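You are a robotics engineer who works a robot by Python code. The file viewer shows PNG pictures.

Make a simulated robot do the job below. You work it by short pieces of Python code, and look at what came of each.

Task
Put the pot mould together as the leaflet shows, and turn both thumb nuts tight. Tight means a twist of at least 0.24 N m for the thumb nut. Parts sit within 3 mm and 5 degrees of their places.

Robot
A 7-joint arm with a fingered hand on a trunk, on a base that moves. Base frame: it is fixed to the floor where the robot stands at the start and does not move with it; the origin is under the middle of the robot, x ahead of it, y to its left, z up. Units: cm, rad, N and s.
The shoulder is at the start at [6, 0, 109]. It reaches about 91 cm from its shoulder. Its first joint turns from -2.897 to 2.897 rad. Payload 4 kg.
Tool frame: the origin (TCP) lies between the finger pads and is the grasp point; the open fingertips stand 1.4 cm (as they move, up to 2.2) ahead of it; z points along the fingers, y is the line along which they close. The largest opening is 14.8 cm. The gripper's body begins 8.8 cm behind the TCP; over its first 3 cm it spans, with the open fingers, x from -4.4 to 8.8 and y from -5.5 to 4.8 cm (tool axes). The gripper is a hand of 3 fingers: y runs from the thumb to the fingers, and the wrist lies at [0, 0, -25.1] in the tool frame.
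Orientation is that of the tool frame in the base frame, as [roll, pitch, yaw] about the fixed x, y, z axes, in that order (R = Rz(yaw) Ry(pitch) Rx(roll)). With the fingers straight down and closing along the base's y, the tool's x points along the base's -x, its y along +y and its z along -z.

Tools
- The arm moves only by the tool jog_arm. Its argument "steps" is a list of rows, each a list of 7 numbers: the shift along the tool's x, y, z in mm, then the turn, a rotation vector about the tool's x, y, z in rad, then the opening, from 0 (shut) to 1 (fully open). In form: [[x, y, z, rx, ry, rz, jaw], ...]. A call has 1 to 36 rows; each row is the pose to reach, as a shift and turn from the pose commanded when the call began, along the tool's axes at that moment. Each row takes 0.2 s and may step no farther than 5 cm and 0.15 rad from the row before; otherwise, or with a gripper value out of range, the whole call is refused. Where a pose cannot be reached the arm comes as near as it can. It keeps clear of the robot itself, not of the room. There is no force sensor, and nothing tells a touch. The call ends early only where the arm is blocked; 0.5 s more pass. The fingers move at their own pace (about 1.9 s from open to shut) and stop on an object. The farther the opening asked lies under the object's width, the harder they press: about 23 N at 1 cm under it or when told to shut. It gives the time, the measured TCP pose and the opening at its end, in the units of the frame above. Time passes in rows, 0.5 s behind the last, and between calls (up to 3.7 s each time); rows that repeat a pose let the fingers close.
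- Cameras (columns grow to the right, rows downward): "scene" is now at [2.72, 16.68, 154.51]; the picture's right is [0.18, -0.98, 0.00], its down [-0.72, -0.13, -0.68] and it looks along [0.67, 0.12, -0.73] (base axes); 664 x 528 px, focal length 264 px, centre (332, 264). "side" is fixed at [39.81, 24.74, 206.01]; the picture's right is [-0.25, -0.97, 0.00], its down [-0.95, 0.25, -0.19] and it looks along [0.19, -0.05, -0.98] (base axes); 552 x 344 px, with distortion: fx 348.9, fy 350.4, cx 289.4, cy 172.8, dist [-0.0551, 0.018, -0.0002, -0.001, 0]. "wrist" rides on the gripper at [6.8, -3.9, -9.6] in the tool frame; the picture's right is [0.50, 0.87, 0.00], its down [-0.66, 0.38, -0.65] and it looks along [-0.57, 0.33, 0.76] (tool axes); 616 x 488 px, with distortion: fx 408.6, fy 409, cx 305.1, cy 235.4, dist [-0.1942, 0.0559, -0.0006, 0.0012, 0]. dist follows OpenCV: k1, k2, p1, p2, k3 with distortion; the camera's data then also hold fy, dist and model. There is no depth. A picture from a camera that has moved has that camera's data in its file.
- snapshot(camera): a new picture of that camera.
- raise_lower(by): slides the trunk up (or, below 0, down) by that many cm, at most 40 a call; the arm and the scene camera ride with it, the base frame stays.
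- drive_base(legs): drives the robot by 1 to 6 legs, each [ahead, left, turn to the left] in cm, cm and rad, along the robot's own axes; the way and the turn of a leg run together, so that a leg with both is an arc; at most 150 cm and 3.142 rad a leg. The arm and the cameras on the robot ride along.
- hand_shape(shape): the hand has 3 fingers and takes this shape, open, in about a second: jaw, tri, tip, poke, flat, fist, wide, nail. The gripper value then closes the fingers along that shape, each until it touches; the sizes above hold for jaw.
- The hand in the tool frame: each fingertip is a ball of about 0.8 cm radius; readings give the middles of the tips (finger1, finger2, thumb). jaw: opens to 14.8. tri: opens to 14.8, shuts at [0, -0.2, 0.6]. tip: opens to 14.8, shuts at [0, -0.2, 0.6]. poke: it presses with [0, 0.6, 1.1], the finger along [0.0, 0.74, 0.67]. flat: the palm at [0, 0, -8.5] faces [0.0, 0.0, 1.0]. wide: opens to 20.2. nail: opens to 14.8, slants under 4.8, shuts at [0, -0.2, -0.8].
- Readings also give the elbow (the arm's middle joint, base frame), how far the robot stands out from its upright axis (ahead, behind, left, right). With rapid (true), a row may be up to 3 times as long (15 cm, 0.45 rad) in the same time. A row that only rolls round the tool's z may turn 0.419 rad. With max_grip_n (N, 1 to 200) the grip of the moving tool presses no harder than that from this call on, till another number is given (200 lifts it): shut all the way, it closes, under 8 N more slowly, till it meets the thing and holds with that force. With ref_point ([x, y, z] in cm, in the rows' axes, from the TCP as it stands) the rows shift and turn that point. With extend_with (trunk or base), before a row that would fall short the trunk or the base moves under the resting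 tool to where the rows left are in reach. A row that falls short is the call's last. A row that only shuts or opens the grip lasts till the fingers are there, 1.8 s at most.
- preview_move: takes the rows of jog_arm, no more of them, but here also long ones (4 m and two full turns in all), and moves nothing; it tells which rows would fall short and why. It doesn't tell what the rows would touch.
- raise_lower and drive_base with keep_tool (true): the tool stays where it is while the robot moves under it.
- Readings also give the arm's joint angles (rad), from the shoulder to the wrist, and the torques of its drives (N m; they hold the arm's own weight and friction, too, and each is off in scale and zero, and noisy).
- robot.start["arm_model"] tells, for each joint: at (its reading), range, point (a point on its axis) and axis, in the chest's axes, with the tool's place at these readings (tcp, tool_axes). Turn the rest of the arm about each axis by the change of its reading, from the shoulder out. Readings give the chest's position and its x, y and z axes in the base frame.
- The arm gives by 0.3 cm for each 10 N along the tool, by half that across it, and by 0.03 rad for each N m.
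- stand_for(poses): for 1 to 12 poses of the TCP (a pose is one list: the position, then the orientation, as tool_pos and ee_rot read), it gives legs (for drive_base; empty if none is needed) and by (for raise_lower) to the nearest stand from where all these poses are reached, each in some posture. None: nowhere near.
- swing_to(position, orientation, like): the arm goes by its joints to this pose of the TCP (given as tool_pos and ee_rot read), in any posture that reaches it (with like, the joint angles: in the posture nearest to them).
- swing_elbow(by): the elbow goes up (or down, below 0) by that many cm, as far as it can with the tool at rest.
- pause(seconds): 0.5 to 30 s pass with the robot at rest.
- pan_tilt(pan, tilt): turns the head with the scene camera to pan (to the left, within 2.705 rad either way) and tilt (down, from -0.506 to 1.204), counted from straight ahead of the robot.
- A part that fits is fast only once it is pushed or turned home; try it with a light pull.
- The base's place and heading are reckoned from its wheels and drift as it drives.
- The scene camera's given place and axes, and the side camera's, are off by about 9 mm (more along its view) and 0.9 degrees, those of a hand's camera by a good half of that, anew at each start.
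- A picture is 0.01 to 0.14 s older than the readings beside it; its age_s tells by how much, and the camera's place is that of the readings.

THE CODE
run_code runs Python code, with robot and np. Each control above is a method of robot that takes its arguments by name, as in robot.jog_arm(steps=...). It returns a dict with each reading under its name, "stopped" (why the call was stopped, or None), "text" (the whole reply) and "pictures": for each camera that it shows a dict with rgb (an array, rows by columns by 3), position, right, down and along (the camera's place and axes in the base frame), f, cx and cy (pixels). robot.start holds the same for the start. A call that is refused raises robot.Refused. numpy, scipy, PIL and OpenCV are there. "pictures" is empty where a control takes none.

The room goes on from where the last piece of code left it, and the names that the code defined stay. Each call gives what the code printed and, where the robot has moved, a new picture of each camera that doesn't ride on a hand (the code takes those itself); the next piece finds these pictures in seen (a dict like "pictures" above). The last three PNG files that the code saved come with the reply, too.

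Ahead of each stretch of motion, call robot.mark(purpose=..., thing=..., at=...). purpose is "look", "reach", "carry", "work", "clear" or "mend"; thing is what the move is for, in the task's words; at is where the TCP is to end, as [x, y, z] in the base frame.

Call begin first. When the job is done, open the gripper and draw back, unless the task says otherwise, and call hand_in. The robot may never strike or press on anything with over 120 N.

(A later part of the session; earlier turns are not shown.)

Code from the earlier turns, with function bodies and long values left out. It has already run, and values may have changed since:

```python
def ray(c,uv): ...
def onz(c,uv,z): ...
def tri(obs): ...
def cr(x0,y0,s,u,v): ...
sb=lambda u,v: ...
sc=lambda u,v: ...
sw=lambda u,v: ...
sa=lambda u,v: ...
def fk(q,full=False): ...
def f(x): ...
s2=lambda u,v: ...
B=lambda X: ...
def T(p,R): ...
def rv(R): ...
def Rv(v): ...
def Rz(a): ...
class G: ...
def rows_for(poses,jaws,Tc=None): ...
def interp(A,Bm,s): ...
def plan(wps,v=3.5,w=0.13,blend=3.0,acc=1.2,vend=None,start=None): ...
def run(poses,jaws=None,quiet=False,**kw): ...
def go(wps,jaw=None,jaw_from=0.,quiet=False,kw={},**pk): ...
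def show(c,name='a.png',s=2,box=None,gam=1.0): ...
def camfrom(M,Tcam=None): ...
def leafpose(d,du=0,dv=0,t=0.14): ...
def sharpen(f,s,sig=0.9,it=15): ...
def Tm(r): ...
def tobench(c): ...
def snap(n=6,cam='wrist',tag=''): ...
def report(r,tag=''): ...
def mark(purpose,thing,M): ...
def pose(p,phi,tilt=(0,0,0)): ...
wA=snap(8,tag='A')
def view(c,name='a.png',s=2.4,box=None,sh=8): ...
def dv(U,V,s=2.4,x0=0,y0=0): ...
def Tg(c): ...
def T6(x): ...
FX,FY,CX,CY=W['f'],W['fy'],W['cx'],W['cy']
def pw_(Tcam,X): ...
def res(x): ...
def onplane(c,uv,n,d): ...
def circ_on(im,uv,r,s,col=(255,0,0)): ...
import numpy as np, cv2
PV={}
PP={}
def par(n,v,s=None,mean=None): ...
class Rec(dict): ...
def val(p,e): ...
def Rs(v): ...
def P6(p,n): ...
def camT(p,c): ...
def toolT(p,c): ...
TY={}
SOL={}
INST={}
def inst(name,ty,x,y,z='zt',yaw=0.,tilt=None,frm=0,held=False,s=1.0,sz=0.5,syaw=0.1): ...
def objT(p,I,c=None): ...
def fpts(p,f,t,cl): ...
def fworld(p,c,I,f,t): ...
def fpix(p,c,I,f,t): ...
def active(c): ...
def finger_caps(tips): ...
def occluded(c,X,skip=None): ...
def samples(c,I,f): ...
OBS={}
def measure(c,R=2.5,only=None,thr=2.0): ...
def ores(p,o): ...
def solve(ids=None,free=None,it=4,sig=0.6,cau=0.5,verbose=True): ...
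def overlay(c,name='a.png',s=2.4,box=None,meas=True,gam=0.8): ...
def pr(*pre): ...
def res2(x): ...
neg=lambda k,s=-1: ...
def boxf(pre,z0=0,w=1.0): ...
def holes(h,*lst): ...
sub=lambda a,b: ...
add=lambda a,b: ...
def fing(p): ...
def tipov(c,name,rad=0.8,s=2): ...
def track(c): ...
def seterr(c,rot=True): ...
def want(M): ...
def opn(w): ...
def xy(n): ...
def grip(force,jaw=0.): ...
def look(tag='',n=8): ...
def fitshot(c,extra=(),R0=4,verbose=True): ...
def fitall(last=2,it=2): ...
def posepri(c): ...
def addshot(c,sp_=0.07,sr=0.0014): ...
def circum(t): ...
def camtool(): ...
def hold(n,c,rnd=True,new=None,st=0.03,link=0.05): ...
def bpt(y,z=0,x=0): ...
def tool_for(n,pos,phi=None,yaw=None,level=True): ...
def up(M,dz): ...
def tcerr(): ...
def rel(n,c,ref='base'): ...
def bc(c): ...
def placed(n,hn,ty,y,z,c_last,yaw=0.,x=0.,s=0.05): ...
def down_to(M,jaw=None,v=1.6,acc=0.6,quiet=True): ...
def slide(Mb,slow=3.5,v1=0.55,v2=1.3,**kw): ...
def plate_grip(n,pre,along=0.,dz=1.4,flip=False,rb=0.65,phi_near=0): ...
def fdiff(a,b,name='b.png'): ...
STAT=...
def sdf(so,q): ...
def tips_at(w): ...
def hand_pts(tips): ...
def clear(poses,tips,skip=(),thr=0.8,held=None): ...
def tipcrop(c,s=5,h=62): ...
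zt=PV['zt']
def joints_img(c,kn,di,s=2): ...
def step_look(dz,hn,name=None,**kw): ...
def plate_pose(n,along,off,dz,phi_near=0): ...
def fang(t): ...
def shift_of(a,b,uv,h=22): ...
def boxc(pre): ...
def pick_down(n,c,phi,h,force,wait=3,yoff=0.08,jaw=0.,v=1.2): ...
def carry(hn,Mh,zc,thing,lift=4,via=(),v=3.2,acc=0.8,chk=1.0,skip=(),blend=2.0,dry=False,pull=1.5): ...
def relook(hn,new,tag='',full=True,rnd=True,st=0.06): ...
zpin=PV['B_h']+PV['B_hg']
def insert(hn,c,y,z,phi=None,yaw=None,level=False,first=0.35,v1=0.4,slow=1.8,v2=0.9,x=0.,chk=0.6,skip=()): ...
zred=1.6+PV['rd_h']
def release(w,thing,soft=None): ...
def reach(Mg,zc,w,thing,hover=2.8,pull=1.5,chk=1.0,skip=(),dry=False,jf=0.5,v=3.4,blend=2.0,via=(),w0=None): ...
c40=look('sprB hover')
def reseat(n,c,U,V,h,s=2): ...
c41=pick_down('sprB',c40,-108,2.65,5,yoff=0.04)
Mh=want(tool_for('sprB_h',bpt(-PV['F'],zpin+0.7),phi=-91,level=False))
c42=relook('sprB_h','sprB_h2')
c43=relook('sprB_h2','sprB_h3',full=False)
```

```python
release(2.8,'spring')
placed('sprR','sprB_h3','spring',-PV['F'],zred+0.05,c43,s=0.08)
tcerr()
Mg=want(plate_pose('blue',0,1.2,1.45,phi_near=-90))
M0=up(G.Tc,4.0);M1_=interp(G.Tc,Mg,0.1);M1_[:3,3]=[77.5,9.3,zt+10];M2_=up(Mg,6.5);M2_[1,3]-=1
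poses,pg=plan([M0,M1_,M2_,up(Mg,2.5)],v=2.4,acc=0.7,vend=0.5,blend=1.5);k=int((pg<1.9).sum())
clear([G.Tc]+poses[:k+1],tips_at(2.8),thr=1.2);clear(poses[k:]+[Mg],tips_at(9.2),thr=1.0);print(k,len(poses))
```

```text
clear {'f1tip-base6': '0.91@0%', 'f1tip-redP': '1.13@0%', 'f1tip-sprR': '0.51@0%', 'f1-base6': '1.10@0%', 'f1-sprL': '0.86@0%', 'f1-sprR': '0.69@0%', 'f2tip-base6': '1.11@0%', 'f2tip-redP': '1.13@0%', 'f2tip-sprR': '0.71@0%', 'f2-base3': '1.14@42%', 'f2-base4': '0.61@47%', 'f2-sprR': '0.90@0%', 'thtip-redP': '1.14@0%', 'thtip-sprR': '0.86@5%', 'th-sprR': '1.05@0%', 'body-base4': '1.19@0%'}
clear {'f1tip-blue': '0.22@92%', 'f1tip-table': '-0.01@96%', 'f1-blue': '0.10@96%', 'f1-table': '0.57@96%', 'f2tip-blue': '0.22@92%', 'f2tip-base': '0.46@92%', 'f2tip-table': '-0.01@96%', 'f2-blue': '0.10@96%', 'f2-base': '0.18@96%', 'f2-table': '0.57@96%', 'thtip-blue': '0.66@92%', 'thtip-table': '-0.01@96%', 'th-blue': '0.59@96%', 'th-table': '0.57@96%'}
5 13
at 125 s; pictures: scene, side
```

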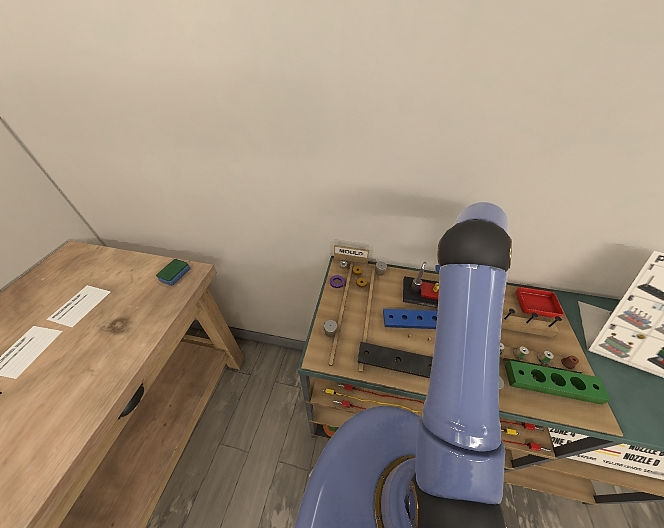

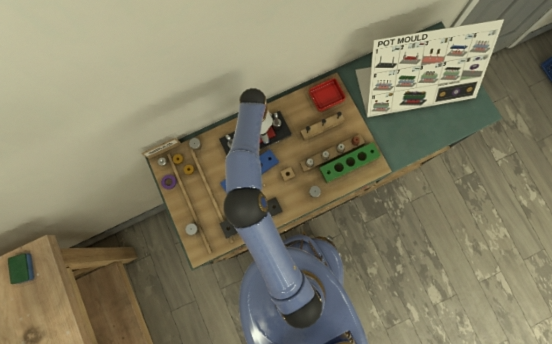

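```python
M1_=interp(G.Tc,Mg,0.1);M1_[:3,3]=[81,10.2,zt+10];M1b=interp(G.Tc,Mg,0.4);M1b[:3,3]=[75,11.8,zt+9.5];M2_=up(Mg,6.0);M2_[1,3]-=1
poses,pg=plan([M0,M1_,M1b,M2_,up(Mg,2.5)],v=2.4,acc=0.7,vend=0.5,blend=1.5);k=int((pg<2.7).sum())
clear([G.Tc]+poses[:k+1],tips_at(2.8),thr=1.0);clear(poses[k:],tips_at(9.2),thr=1.0);print(k,len(poses))
mark('reach','blue plate',Mg)
run(poses,[G.jaw]*k+[opn(9.2)]*(len(poses)-k))
c44=look('blue hover');fitshot(c44);fitall(1,2);track(c44);pr('blue.');overlay(c44,'a.png',2,meas=False)
```

```text
clear {'f1tip-base6': '0.91@0%', 'f1tip-sprR': '0.51@0%', 'f1-sprL': '0.86@0%', 'f1-sprR': '0.69@0%', 'f2tip-sprR': '0.71@0%', 'f2-sprR': '0.90@0%', 'thtip-sprR': '0.86@4%'}
clear {}
6 13
 t 128.4 pos [73.4  18.08 89.96] err [0.01 0.16 0.02] [ 0.003 -0.004 -0.002] w 9.12 tips [[4.58, 2.72, 0.61], [-4.63, 2.71, 0.61], [0.05, -5.45, 0.6]] stop None
fit n 17407 median 0.21 px >1px 0.06
63 blue hover tool [73.42 17.95 89.99] -Tc [0.03 0.03 0.05] [ 1.9 -2.8 -1.6] -Tm [ 0.02 -0.13  0.03]
blue. x=72.255(12) y=17.800(12) a=0.151(1)
at 128 s; pictures: scene, side, a.png
```

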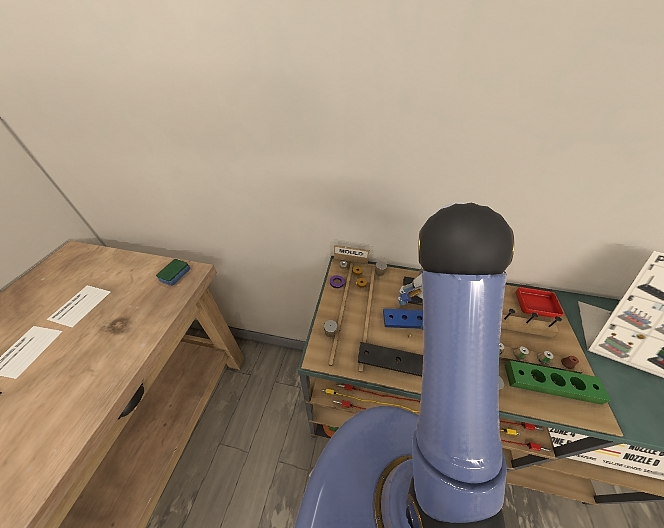

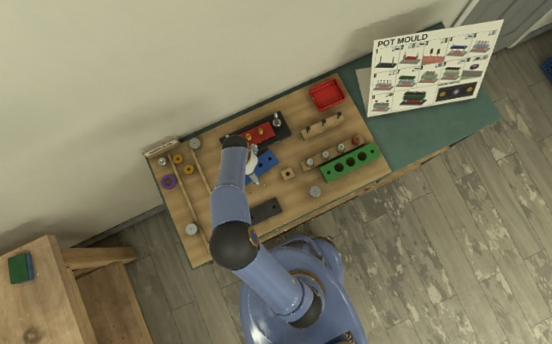

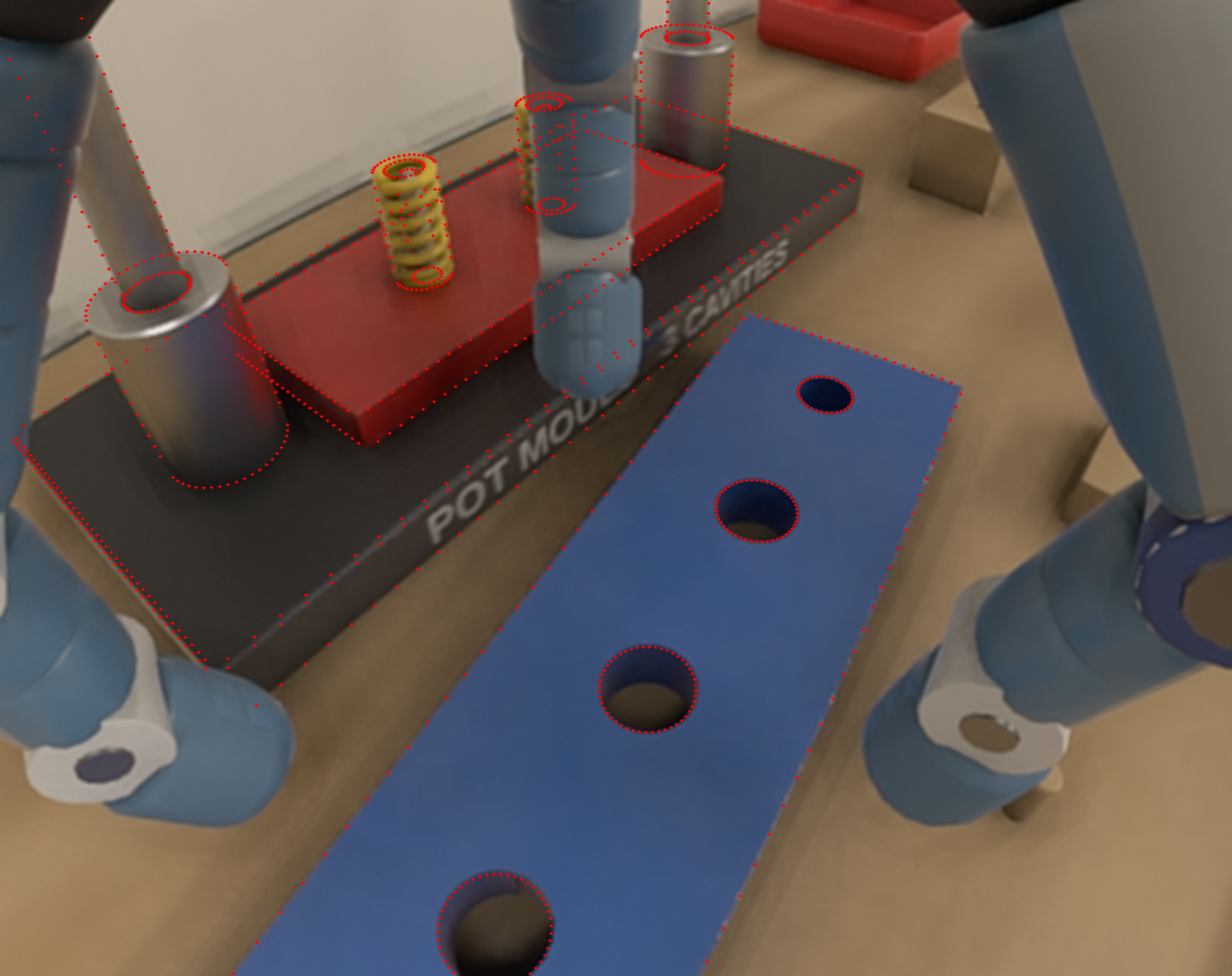

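```python
seterr(c44,False)
Mg=want(plate_pose('blue',0,1.22,1.40,phi_near=-90))
ps,_=plan([Mg],v=1.0,acc=0.5,vend=0.3)
run(ps+[Mg]*7,[G.jaw]*len(ps)+[opn(6.2)]*7,max_grip_n=23);print(fang(G.last['fingertips']))
c45=look('blue grip',4);hold('blue',c45,rnd=False,st=0.01);fitshot(c45,['blue_h'],R0=7);fitshot(c45,['blue_h']);pr('blue_h.');track(c45)
mark('carry','blue plate',bpt(0,7))
go([up(G.Tc,1.0)],v=0.4,acc=0.25)
c46=look('blue lift',4);c46['load']=True;posepri(c46);hold('blue_h',c46,rnd=False,new='blue_h2',st=0.05);fitshot(c46,['blue_h2'],R0=5);pr('blue_h2.');track(c46);print(fang(G.last['fingertips']),G.last['joint torques'],c44['r']['joint torques']);overlay(c46,'a.png',1.6,meas=False)
```

```text
t 131.7 pos [73.55 17.99 87.54] err [0.13 0.03 0.13] [ 0.003 -0.004 -0.002] w 6.57 tips [[2.89, 1.98, 0.45], [-2.72, 2.06, 0.47], [0.02, -4.58, 0.6]] stop None
[(3.5, 34.4), (3.41, 37.1), (4.58, -89.7)]
blue_h. x=-0.024(7) y=-1.289(6) z=-1.400(11) a=1.572(1) tx=-0.003(3) ty=0.001(1)
64 blue grip tool [73.54 17.98 87.47] -Tc [0.11 0.02 0.07] [ 1.7 -3.4 -1.2] -Tm [-0.01 -0.01 -0.07]
 t 133.0 pos [73.49 18.08 88.53] err [0.06 0.13 0.12] [-0.001  0.001 -0.002] w 6.67 tips [[2.92, 1.92, 0.51], [-2.84, 1.86, 0.43], [-0.01, -4.7, 0.59]] stop None
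blue_h2. x=-0.022(7) y=-1.395(7) z=-1.427(12) a=1.572(1) tx=0.005(4) ty=-0.000(1)
65 blue lift tool [73.48 18.08 88.49] -Tc [0.05 0.13 0.08] [-0.3  1.8 -1.4] -Tm [-0.02  0.   -0.04]
[(3.49, 33.3), (3.39, 33.2), (4.7, -89.9)] [-0.05, -11.27, -2.15, -8.14, -0.08, -0.06, -0.11] [-0.42, -10.0, -1.71, -6.65, -0.03, -0.17, -0.08]
at 133 s; pictures: scene, side, a.png
```

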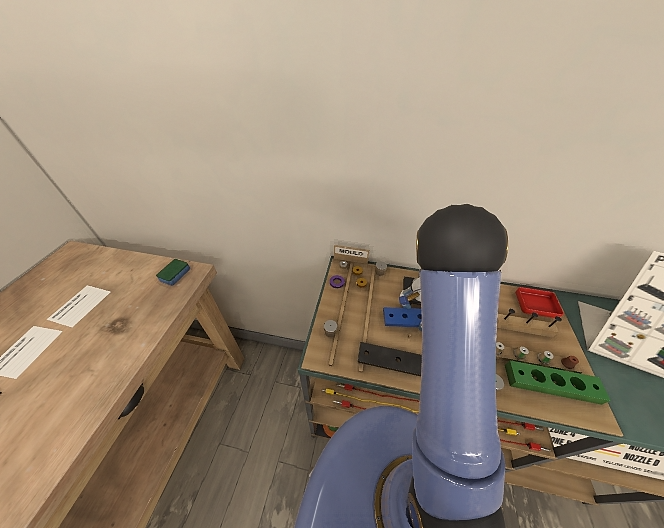

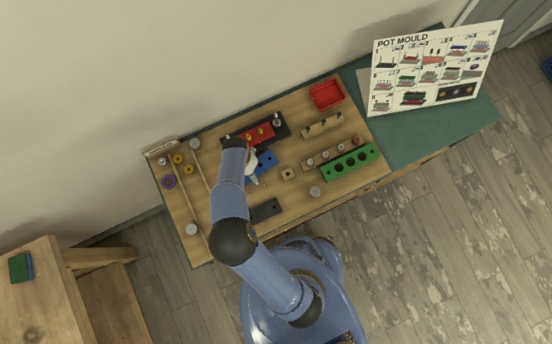

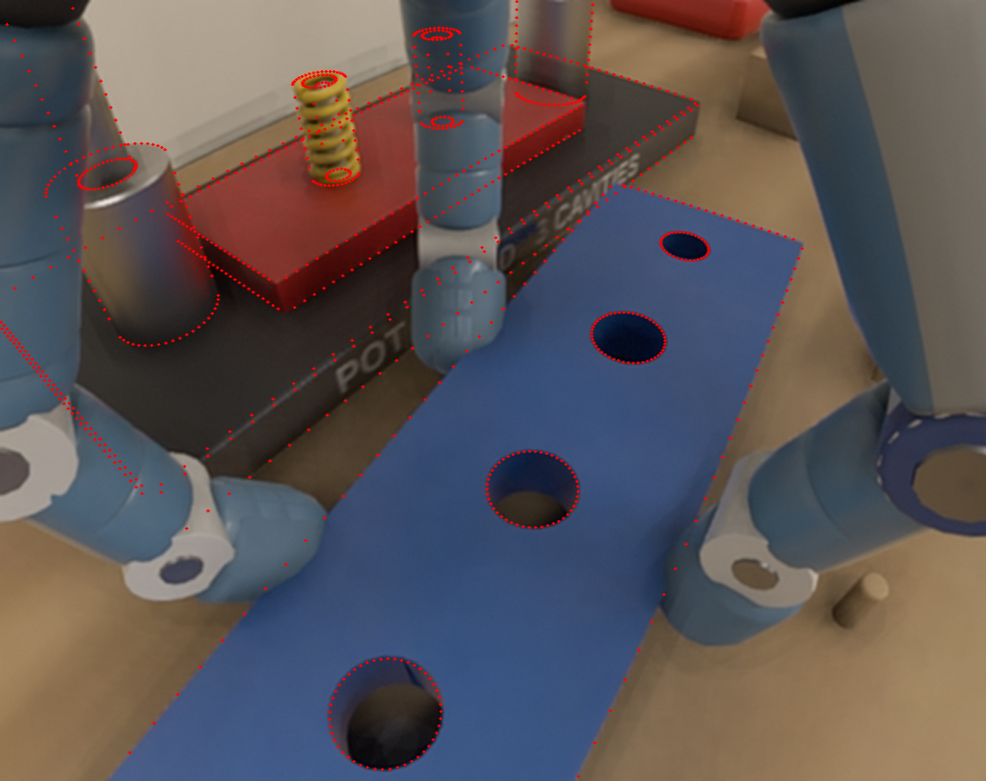

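```python
tcerr();ztop=PV['B_h']+PV['B_ht'];print(ztop)
Mh=want(tool_for('blue_h2',bpt(0,ztop+0.8),yaw=PV['base.a'],level=False))
M0=up(G.Tc,10);M1_=interp(G.Tc,Mh,0.3);M1_[2,3]=Mh[2,3]+1.6
poses,_=plan([M0,M1_,up(Mh,1.7),Mh],v=2.4,acc=0.5,vend=0.35,blend=1.4)
clear(poses[2:],G.last['fingertips'],held='blue_h2',thr=1.3);mark('carry','blue plate',Mh);run(poses)
c47=look('blue over');c47['load']=True;posepri(c47);hold('blue_h2',c47,rnd=False,new='blue_h3');fitshot(c47,['blue_h3']);fitall(1,2);track(c47);pr('blue_h3.');rel('blue_h3',c47)
overlay(c47,'a.png',2,meas=False)
```

```text
14.037278995665538
clear {'HELD-base2': '0.74@98%', 'HELD-base4': '0.74@98%'}
 t 136.9 pos [ 84.44  10.38 102.32] err [0.16 0.04 0.06] [ 0.     0.001 -0.001] w 6.67 tips [[2.92, 1.92, 0.51], [-2.84, 1.86, 0.43], [-0.01, -4.7, 0.59]] stop None
fit n 18810 median 0.22 px >1px 0.06
66 blue over tool [ 84.29  10.45 102.34] -Tc [0.01 0.11 0.07] [-0.7  2.  -0.7] -Tm [-0.15  0.07  0.02]
blue_h3. x=-0.015(13) y=-1.401(11) z=-1.464(57) a=1.571(1) tx=-0.001(4) ty=-0.002(1)
blue_h3 in base [-0.061  0.039 14.819] rot [-0.003  0.003] yaw -0.0013
at 137 s; pictures: scene, side, a.png
```

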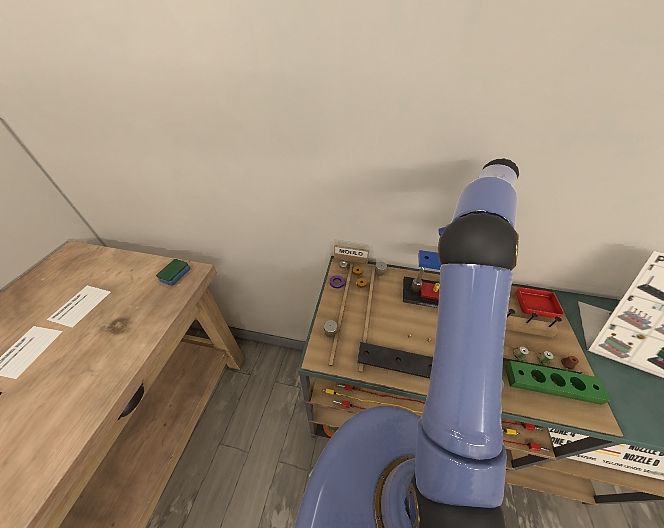

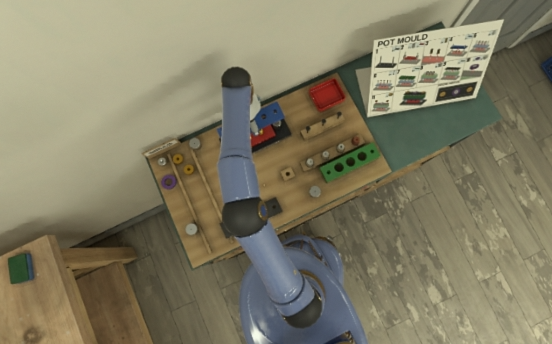

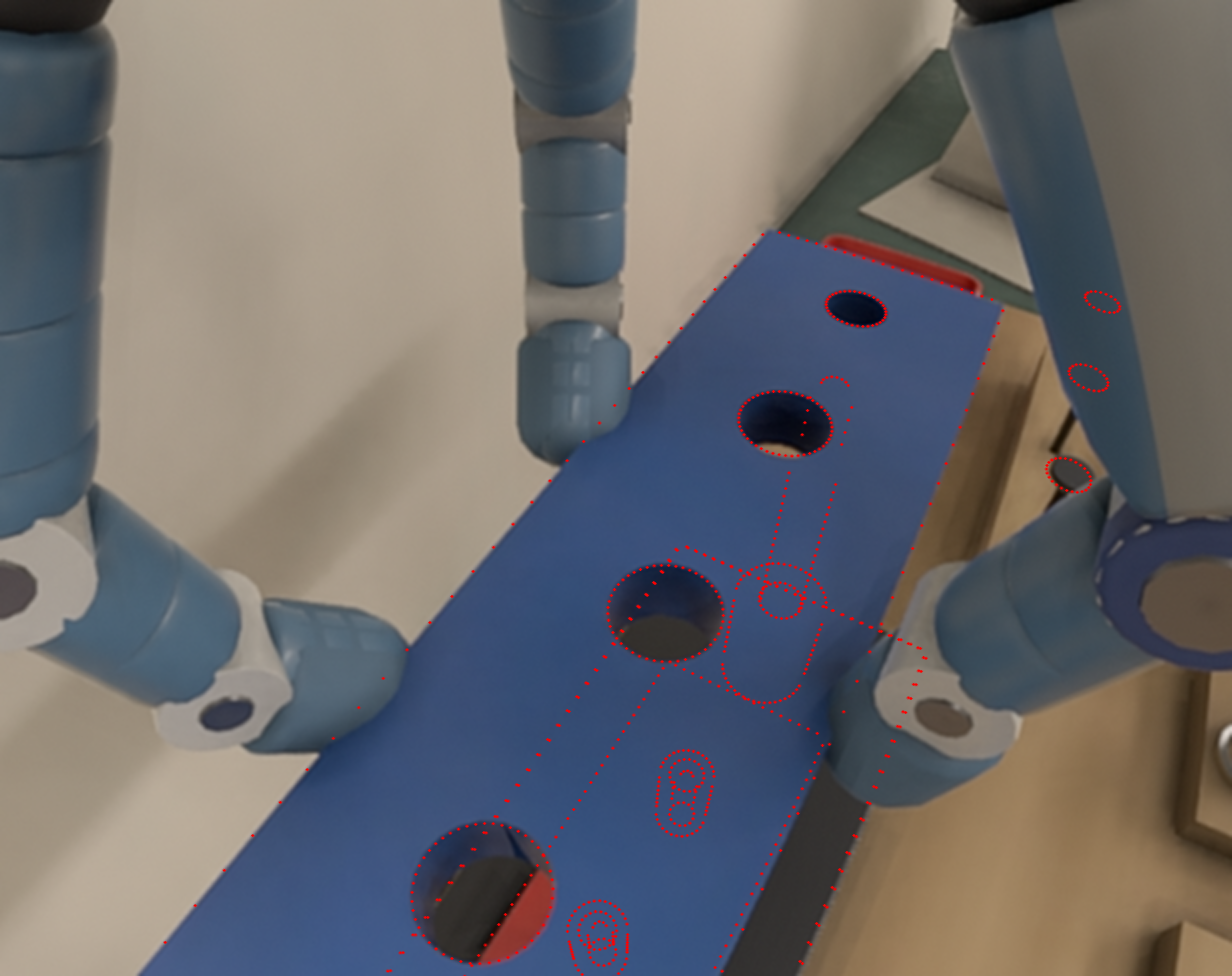

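```python
M=G.Tc.copy();M[0,3]+=0.02;M[1,3]-=0.03;M[2,3]-=2.35
slide(M,v1=0.3)
c48=look('blue on tips',6);c48['load']=True;posepri(c48);hold('blue_h3',c48,rnd=False,new='blue_h4');fitshot(c48,['blue_h4']);track(c48);pr('blue_h4.');rel('blue_h4',c48);print(G.last['joint torques'],c47['r']['joint torques'])
overlay(c48,'a.png',2,meas=False)
```

```text
t 139.0 pos [ 84.36  10.35 100.03] err [0.06 0.04 0.12] [ 0.     0.003 -0.001] w 6.67 tips [[2.92, 1.92, 0.51], [-2.84, 1.86, 0.43], [-0.01, -4.7, 0.59]] stop None
67 blue on tips tool [84.27 10.38 99.95] -Tc [-0.02  0.07  0.03] [ 0.1  3.1 -1.3] -Tm [-0.08  0.03 -0.08]
blue_h4. x=-0.013(7) y=-1.388(6) z=-1.461(11) a=1.572(1) tx=0.010(4) ty=-0.001(1)
blue_h4 in base [-0.059 -0.037 12.433] rot [-0.001 -0.007] yaw -0.0013
[0.1, -14.12, -2.69, -10.06, -0.04, 0.03, -0.09] [-0.64, -14.59, -2.63, -9.69, -0.13, -0.03, -0.12]
at 139 s; pictures: scene, side, a.png
```

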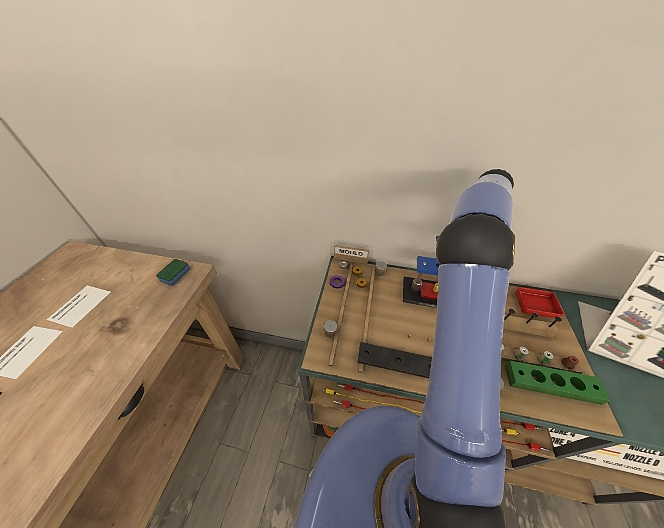

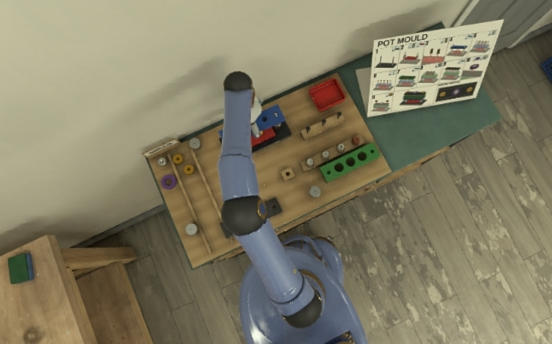

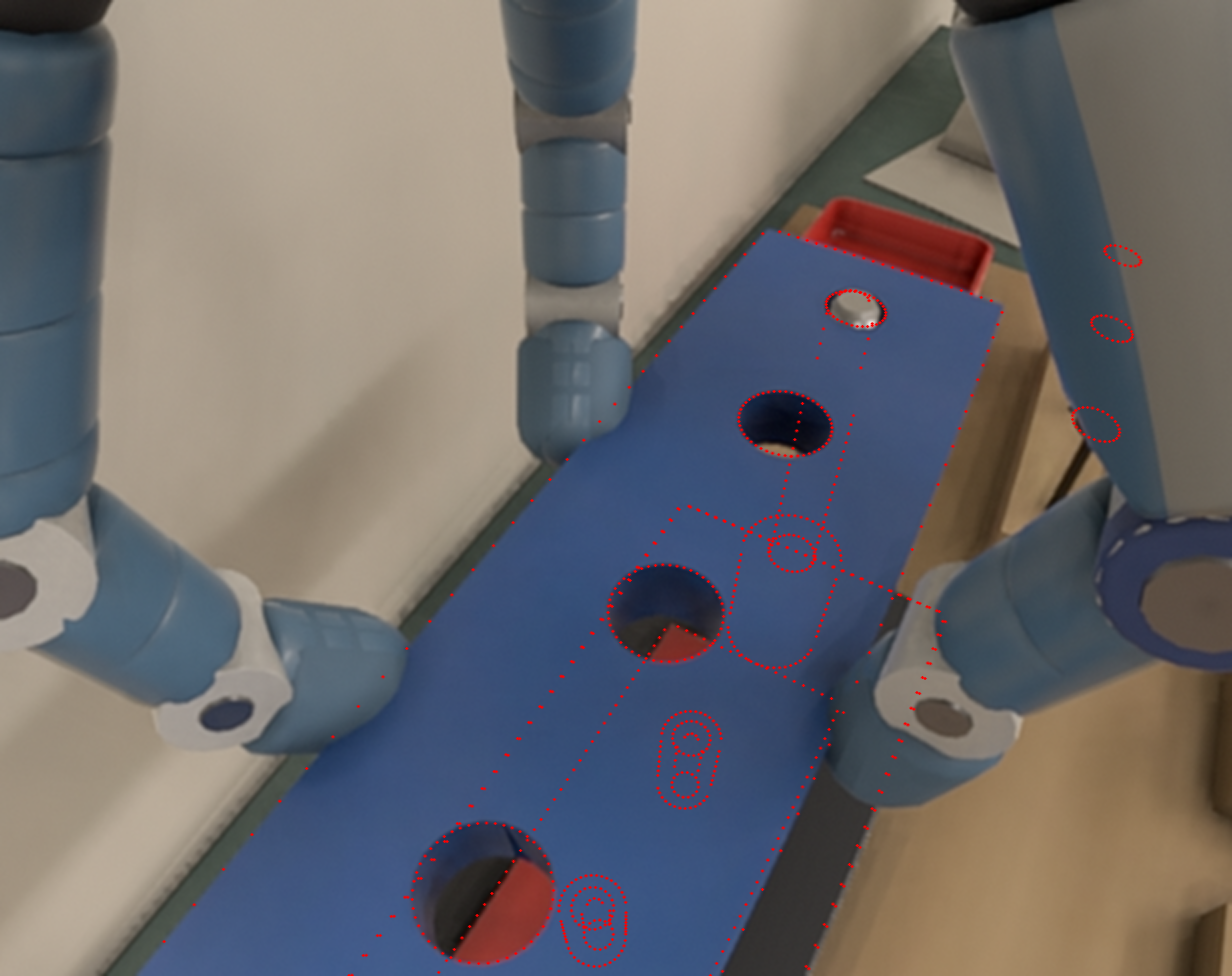

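```python
def plate_down(hn,c,z,new,v1=0.3,slow=1.0,v2=0.9,first=0.2):
    insert(hn,c,0,z,yaw=PV['base.a'],first=first,v1=v1,slow=slow,v2=v2,chk=0.3)
    c2=look(new,6);c2['load']=True;posepri(c2);hold(hn,c2,rnd=False,new=new);fitshot(c2,[new]);track(c2);pr(new+'.');rel(new,c2);print(G.last['joint torques']);return c2
c49=plate_down('blue_h4',c48,10.7,'blue_h5')
assert abs(PV['blue_h5.z']-PV['blue_h4.z'])<0.12 and toolT(PV,c49)[2,3]-c49['Tc'][2,3]<0.25
c50=plate_down('blue_h5',c49,1.6+4.0-0.03,'blue_h6',v1=0.5,slow=0.5)
overlay(c50,'a.png',2,meas=False)
```

```text
clear {}
 t 140.7 pos [84.47 10.44 98.18] err [ 0.12  0.09 -0.  ] [ 0.     0.006 -0.002] w 6.71 tips [[2.92, 1.92, 0.51], [-2.84, 1.86, 0.43], [-0.01, -4.7, 0.59]] stop None
68 blue_h5 tool [84.33 10.45 98.24] -Tc [-0.02  0.11  0.05] [ 0.1  6.6 -1.6] -Tm [-0.14  0.02  0.06]
blue_h5. x=-0.005(8) y=-1.403(7) z=-1.485(12) a=1.571(1) tx=0.005(4) ty=-0.001(1)
blue_h5 in base [-0.016  0.031 10.7  ] rot [-0.001 -0.001] yaw -0.0005
[-0.24, -14.59, -2.75, -9.58, -0.09, -0.03, -0.09]
clear {}
 t 142.8 pos [84.43 10.38 93.22] err [0.07 0.07 0.16] [ 0.002 -0.001 -0.004] w 6.72 tips [[2.92, 1.92, 0.51], [-2.84, 1.86, 0.43], [-0.01, -4.7, 0.59]] stop None
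69 blue_h6 tool [84.39 10.37 93.24] -Tc [0.03 0.05 0.18] [ 0.5 -0.8 -2.4] -Tm [-0.04 -0.02  0.02]
blue_h6. x=-0.016(8) y=-1.416(7) z=-1.486(13) a=1.571(1) tx=0.003(4) ty=0.001(1)
blue_h6 in base [ 0.045 -0.042  5.686] rot [ 0.001 -0.01 ] yaw -0.0009
[0.05, -13.94, -2.74, -9.56, -0.2, -0.26, -0.06]
at 143 s; pictures: scene, side, a.png
```

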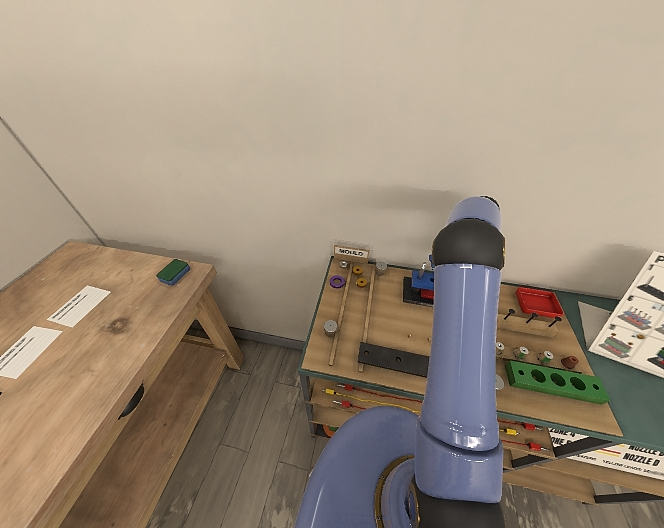

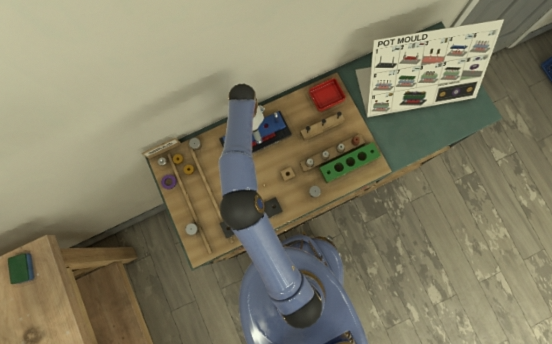

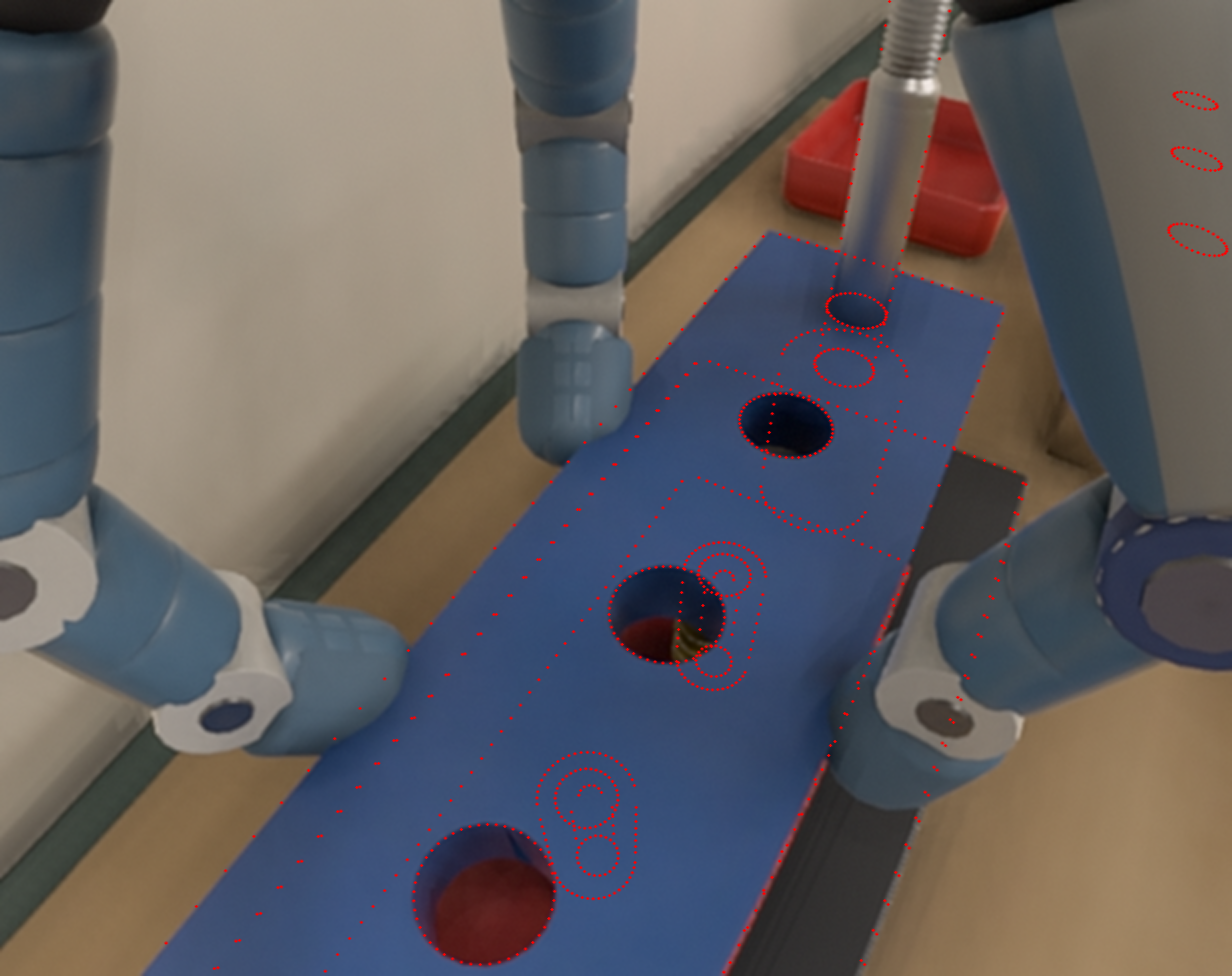

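```python
M=up(G.Tc,-0.17);run([M],quiet=True)
release(8.8,'blue plate')
placed('blueP','blue_h6','blue',0,5.6,c50);PP['blueP.z']=(5.6,0.08)
tcerr();pr('core1.','core2.','core3.','co_','green.','gr_')
Mg=want(pose([*xy('core1'),zt+PV['co_z']-0.3],-30))
M0=up(G.Tc,3.5);M1_=interp(G.Tc,Mg,0.0);M1_[:3,3]=[76.5,10.4,zt+11.5];M2_=up(Mg,7);M2_[:2,3]+=[1,1]
poses,pg=plan([M0,M1_,M2_,up(Mg,3.5)],v=2.8,acc=0.7,vend=0.6,blend=1.6);k=int((pg<1.2).sum())
clear([G.Tc]+poses[:k+4],tips_at(8.8),thr=1.0);clear(poses[k+3:]+[Mg],tips_at(3.6),thr=1.0);print(k,len(poses))
mark('reach','core',Mg)
run(poses,[G.jaw]*k+[opn(3.6)]*(len(poses)-k))
c51=look('core1 hover');fitshot(c51);fitall(1,2);track(c51);pr('core1.','blueP.');overlay(c51,'a.png',2,meas=False);view(c51,'b.png',5,(200,250,420,440))
```

```text
core1. x=65.751(30) y=-2.301(22) a=-0.000(100)
core2. x=65.662(38) y=-8.297(26) a=0.000(100)
core3. x=65.578(45) y=-14.288(31) a=0.000(100)
co_ r=1.058(8) ri=0.280(0) z=4.001(28)
green. x=59.671(31) y=-14.900(24) a=-0.014(2)
gr_ L=20.971(33) W=5.560(29) h=2.957(22) r1=0.584(14) r2=1.596(9)
clear {'f1tip-blueP': '0.41@4%', 'f1-blueP': '0.28@0%', 'f2tip-blueP': '0.42@4%', 'f2-blueP': '0.29@0%', 'thtip-blueP': '0.17@0%', 'th-blueP': '0.12@0%'}
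clear {'f1tip-core1': '0.71@91%', 'f1tip-corerack': '0.97@97%', 'f1-core1': '0.88@97%', 'f2tip-core1': '0.69@91%', 'f2-core1': '0.85@97%', 'thtip-green': '1.00@97%', 'thtip-core1': '0.83@91%', 'thtip-corerack': '0.97@97%', 'th-green': '0.80@97%', 'th-core1': '0.99@97%'}
3 17
 t 148.7 pos [65.77 -2.27 93.14] err [0.07 0.1  0.01] [ 0.006 -0.002  0.001] w 3.59 tips [[2.12, 1.35, 0.58], [-2.35, 1.35, 0.59], [-0.04, -2.64, 0.58]] stop None
fit n 20115 median 0.22 px >1px 0.06
70 core1 hover tool [65.75 -2.26 93.12] -Tc [ 0.05  0.11 -0.01] [ 4.  -1.7  2.2] -Tm [-0.02  0.01 -0.02]
core1. x=65.737(23) y=-2.310(17) a=0.000(100)
blueP. x=0.014(41) y=-0.029(22) z=5.595(22) a=-0.000(3)
at 149 s; pictures: scene, side, a.png, b.png
```

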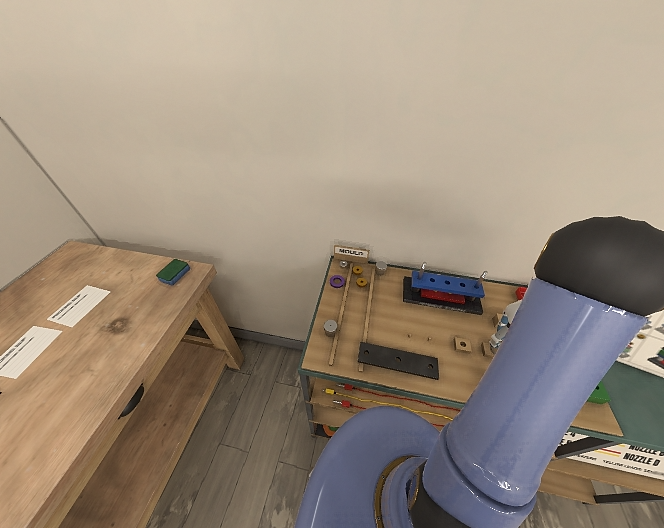

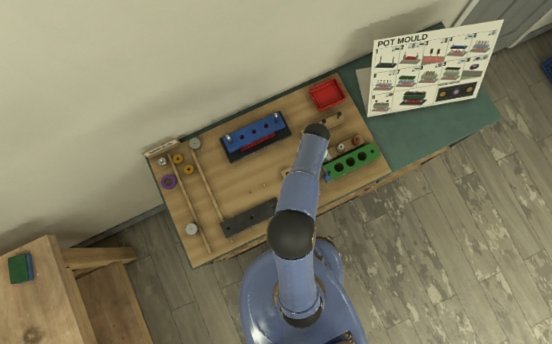

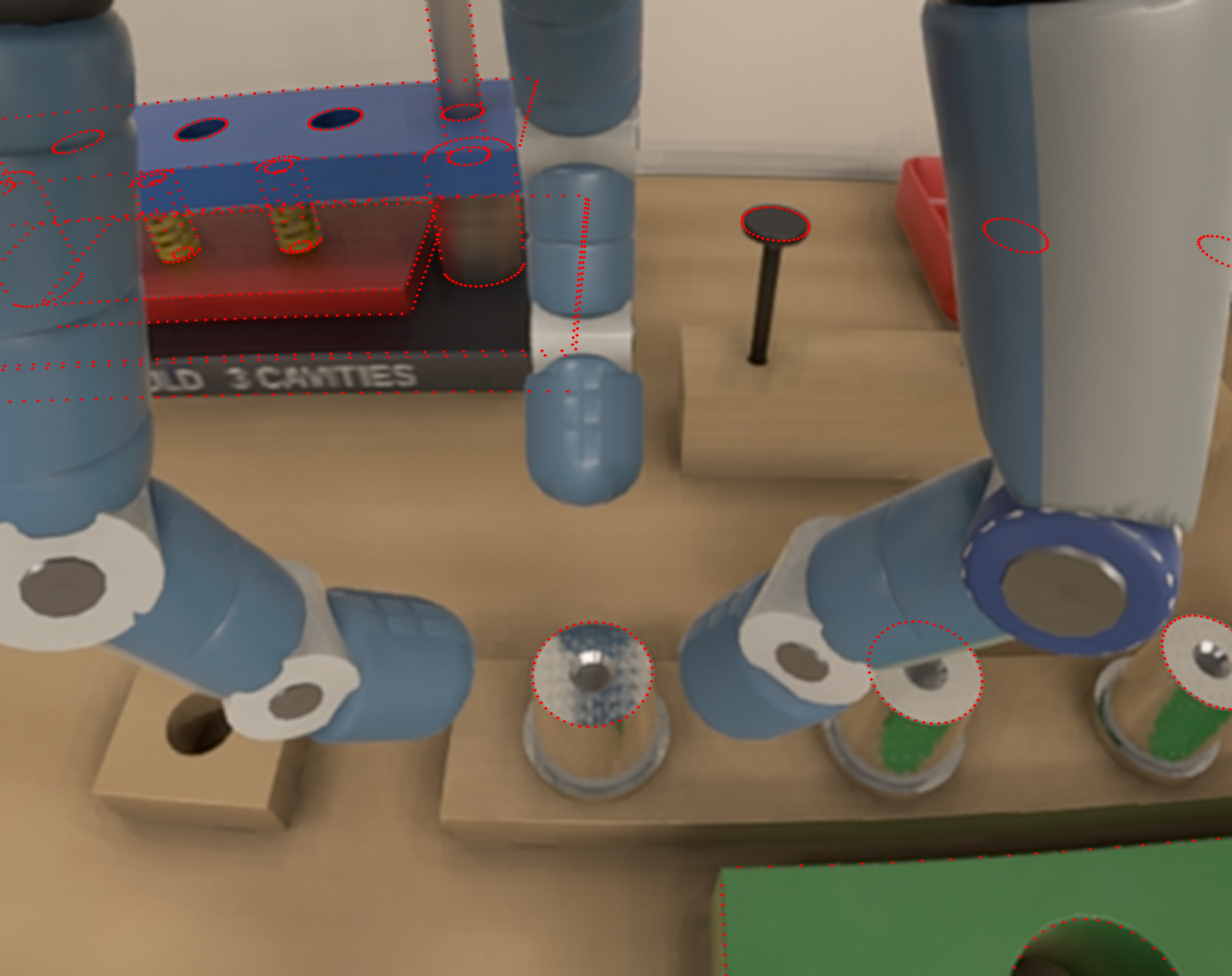

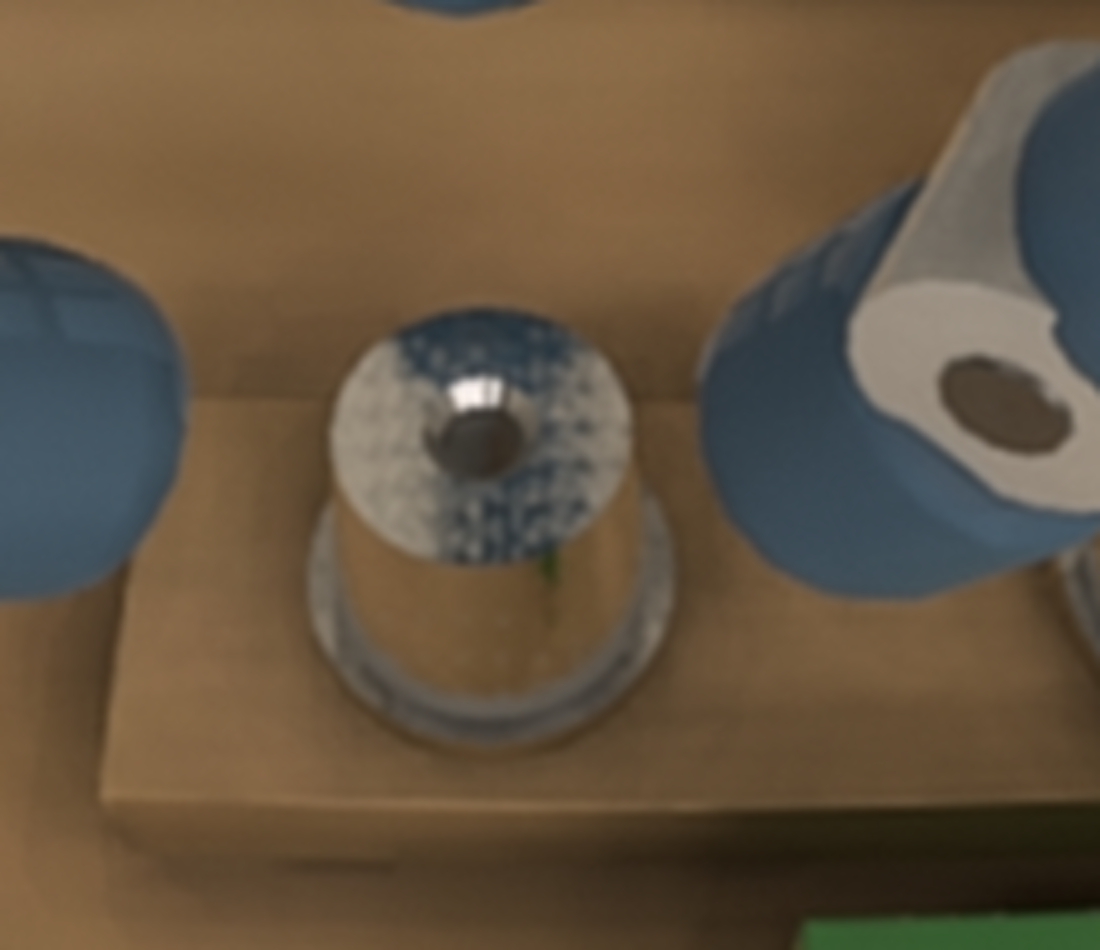

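```python
cam=bc(c51);X0=objT(PV,INST['core1'])[:3,3]
def zat(c,uv,xy_):  # height where the ray passes a vertical line
    p,v=ray(bc(c),uv);t=((np.array(xy_)-p[:2])@v[:2])/(v[:2]@v[:2]);return p[2]+t*v[2]-PV['zt'],t
uvc=dv(493,600,5,200,250);z_,t_=zat(c51,uvc,X0[:2]);print('flange centre z',z_,'r',(678-307)/5/2/FX*t_)
print('rack corner',tri([(bc(c51),dv(102,802,5,200,250)),(bc(wA),dv(1030,886))]),PV['zt'])
print('pin rack',tri([(bc(c51),dv(682,325,2)),(bc(wA),dv(1104,581))]),'pin foot',zat(c51,dv(758,360,2),xy('pin1')))
par('co_hf',4.0-z_,0.3);par('co_rf',1.42,0.2);par('co_rc',0.38,0.1)
TY['core']=[('c',0,0,0,'co_r','all',1.),('c',0,0,neg('co_hf'),'co_rf','front',0.7)];SOL['core']=[('c',0,0,-2.3,0,1.15),('c',0,0,-2.6,-2.3,'co_rf')]
for R_ in(3,2):
    for i in list(OBS): measure(G.shots[i],R_,only=['core1','core2','core3'])
    solve(free=lambda k:k.startswith('co'),it=2,verbose=False)
pr('co');overlay(c51,'a.png',4,(230,270,616,440))
```

```text
flange centre z 1.2272583837176398 r 1.5468111891380285
rack corner (array([64.133,  0.773, 86.919]), [array([0. , 0.4]), array([-0. , -0.2])]) 86.05404698248735
pin rack (array([77.193, -4.529, 89.035]), [array([ 0.1, -0.1]), array([-0. ,  0.1])]) pin foot (np.float64(2.969052321988883), np.float64(22.216156246771224))
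co _r=1.054(4) _ri=0.280(0) _z=4.010(15) re1.x=65.733(11) re1.y=-2.310(6) re1.a=0.000(100) re2.x=65.648(12) re2.y=-8.296(10) re2.a=0.000(100) re3.x=65.558(13) re3.y=-14.288(15) re3.a=0.000(100) _hf=2.698(43) _rf=1.406(18) _rc=0.380(0)
at 149 s; pictures: a.png
```

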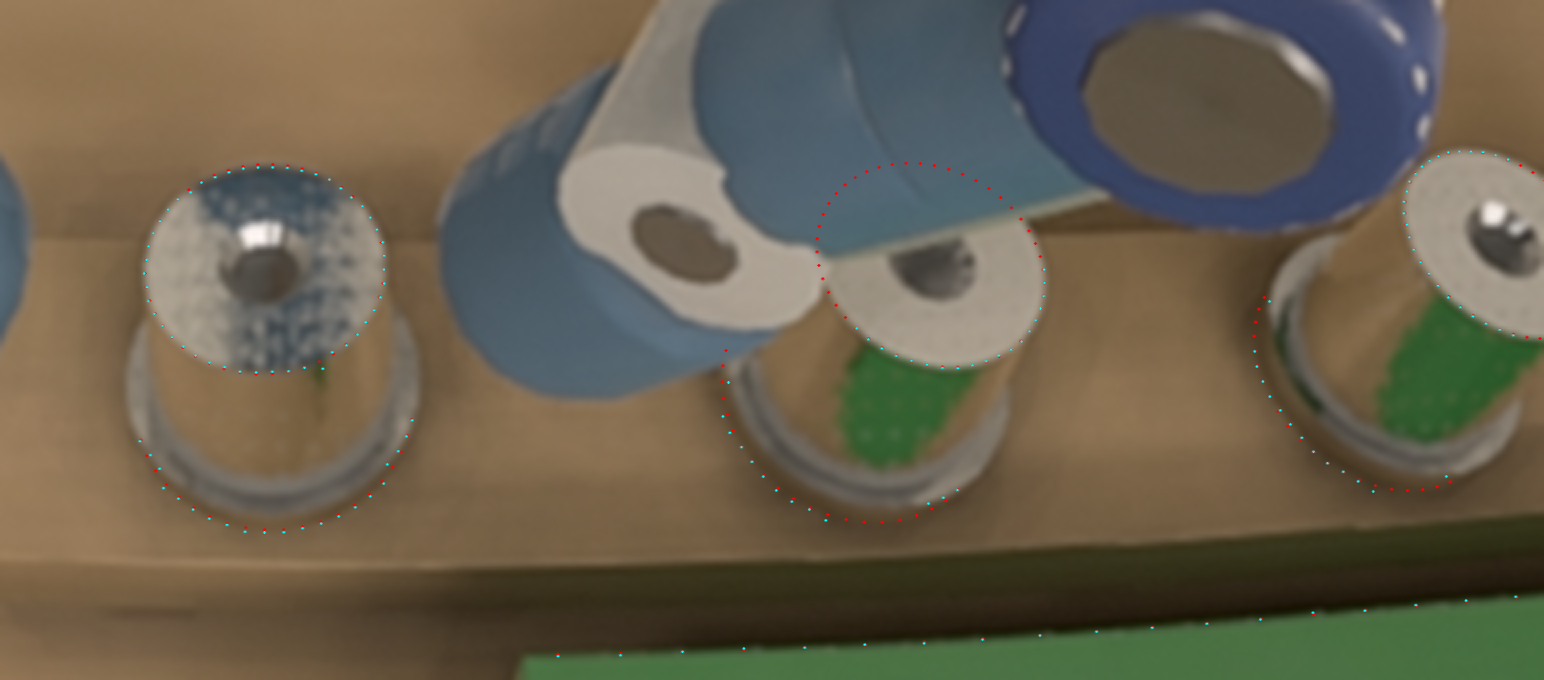

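```python
SOL['core']=[('c',0,0,-2.3,0,1.15),('c',0,0,-2.7,-2.3,'co_rf'),('c',0,0,-4.0,-2.7,0.75)]
STAT[2]=('b',65.65,-11.3,0,1.3,3.4,24.2);STAT[3]=('c',65.45,-20.3,0,4.2,1.45);PV['rack.x']=75.9;PV['rack.y']=-12.4;SOL['rack']=[('b',0,0,0,3.0,2.6,15.8)]
c52=pick_down('core1',c51,-30,3.65,10,wait=4)
overlay(c52,'a.png',3,(150,180,450,440),meas=False)
assert 1.5<G.last['grip_width']<2.5
zb=5.6+PV['bl_h']
tcerr()
Mh=want(tool_for('core1_h',bpt(PV['E'],zb+4.0+0.7),phi=-5,level=False))
M0=up(G.Tc,2.0);go([M0],v=0.7,acc=0.4,vend=0.7,quiet=True) if False else None
def carry2(hn,wps,thing,chk=0.9,v=3.0,acc=0.6,blend=1.5,dry=False,skip=(),vend=0.4):
    poses,_=plan(wps,v=v,acc=acc,vend=vend,blend=blend);clear(poses[2:],G.last['fingertips'],held=hn,thr=chk,skip=skip)
    if not dry: mark('carry',thing,wps[-1]);run(poses)
def wp(Ma,Mb,s,p): M=interp(Ma,Mb,s);M[:3,3]=p;return M
wps=[up(G.Tc,6.5),wp(G.Tc,Mh,0.55,[73.5,9,zt+14.6]),wp(G.Tc,Mh,0.95,[81,12.6,zt+14.2]),up(Mh,1.5),Mh]
carry2('core1_h',wps,'core',dry=True);print(Mh[:3,3]-[0,0,zt])
```

```text
t 151.9 pos [65.72 -2.47 89.72] err [0.08 0.01 0.01] [ 0.004 -0.001  0.001] w 1.83 tips [[1.48, 0.88, 0.44], [-1.41, 0.93, 0.55], [0.01, -1.49, 0.49]] stop None
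core1_h. x=0.040(27) y=0.188(21) z=0.435(40) a=0.560(83) tx=-0.045(22) ty=-0.058(12)
clear {'HELD-blueP': '0.61@98%'}
[82.895 14.698 11.248]
at 152 s; pictures: scene, side, a.png
```

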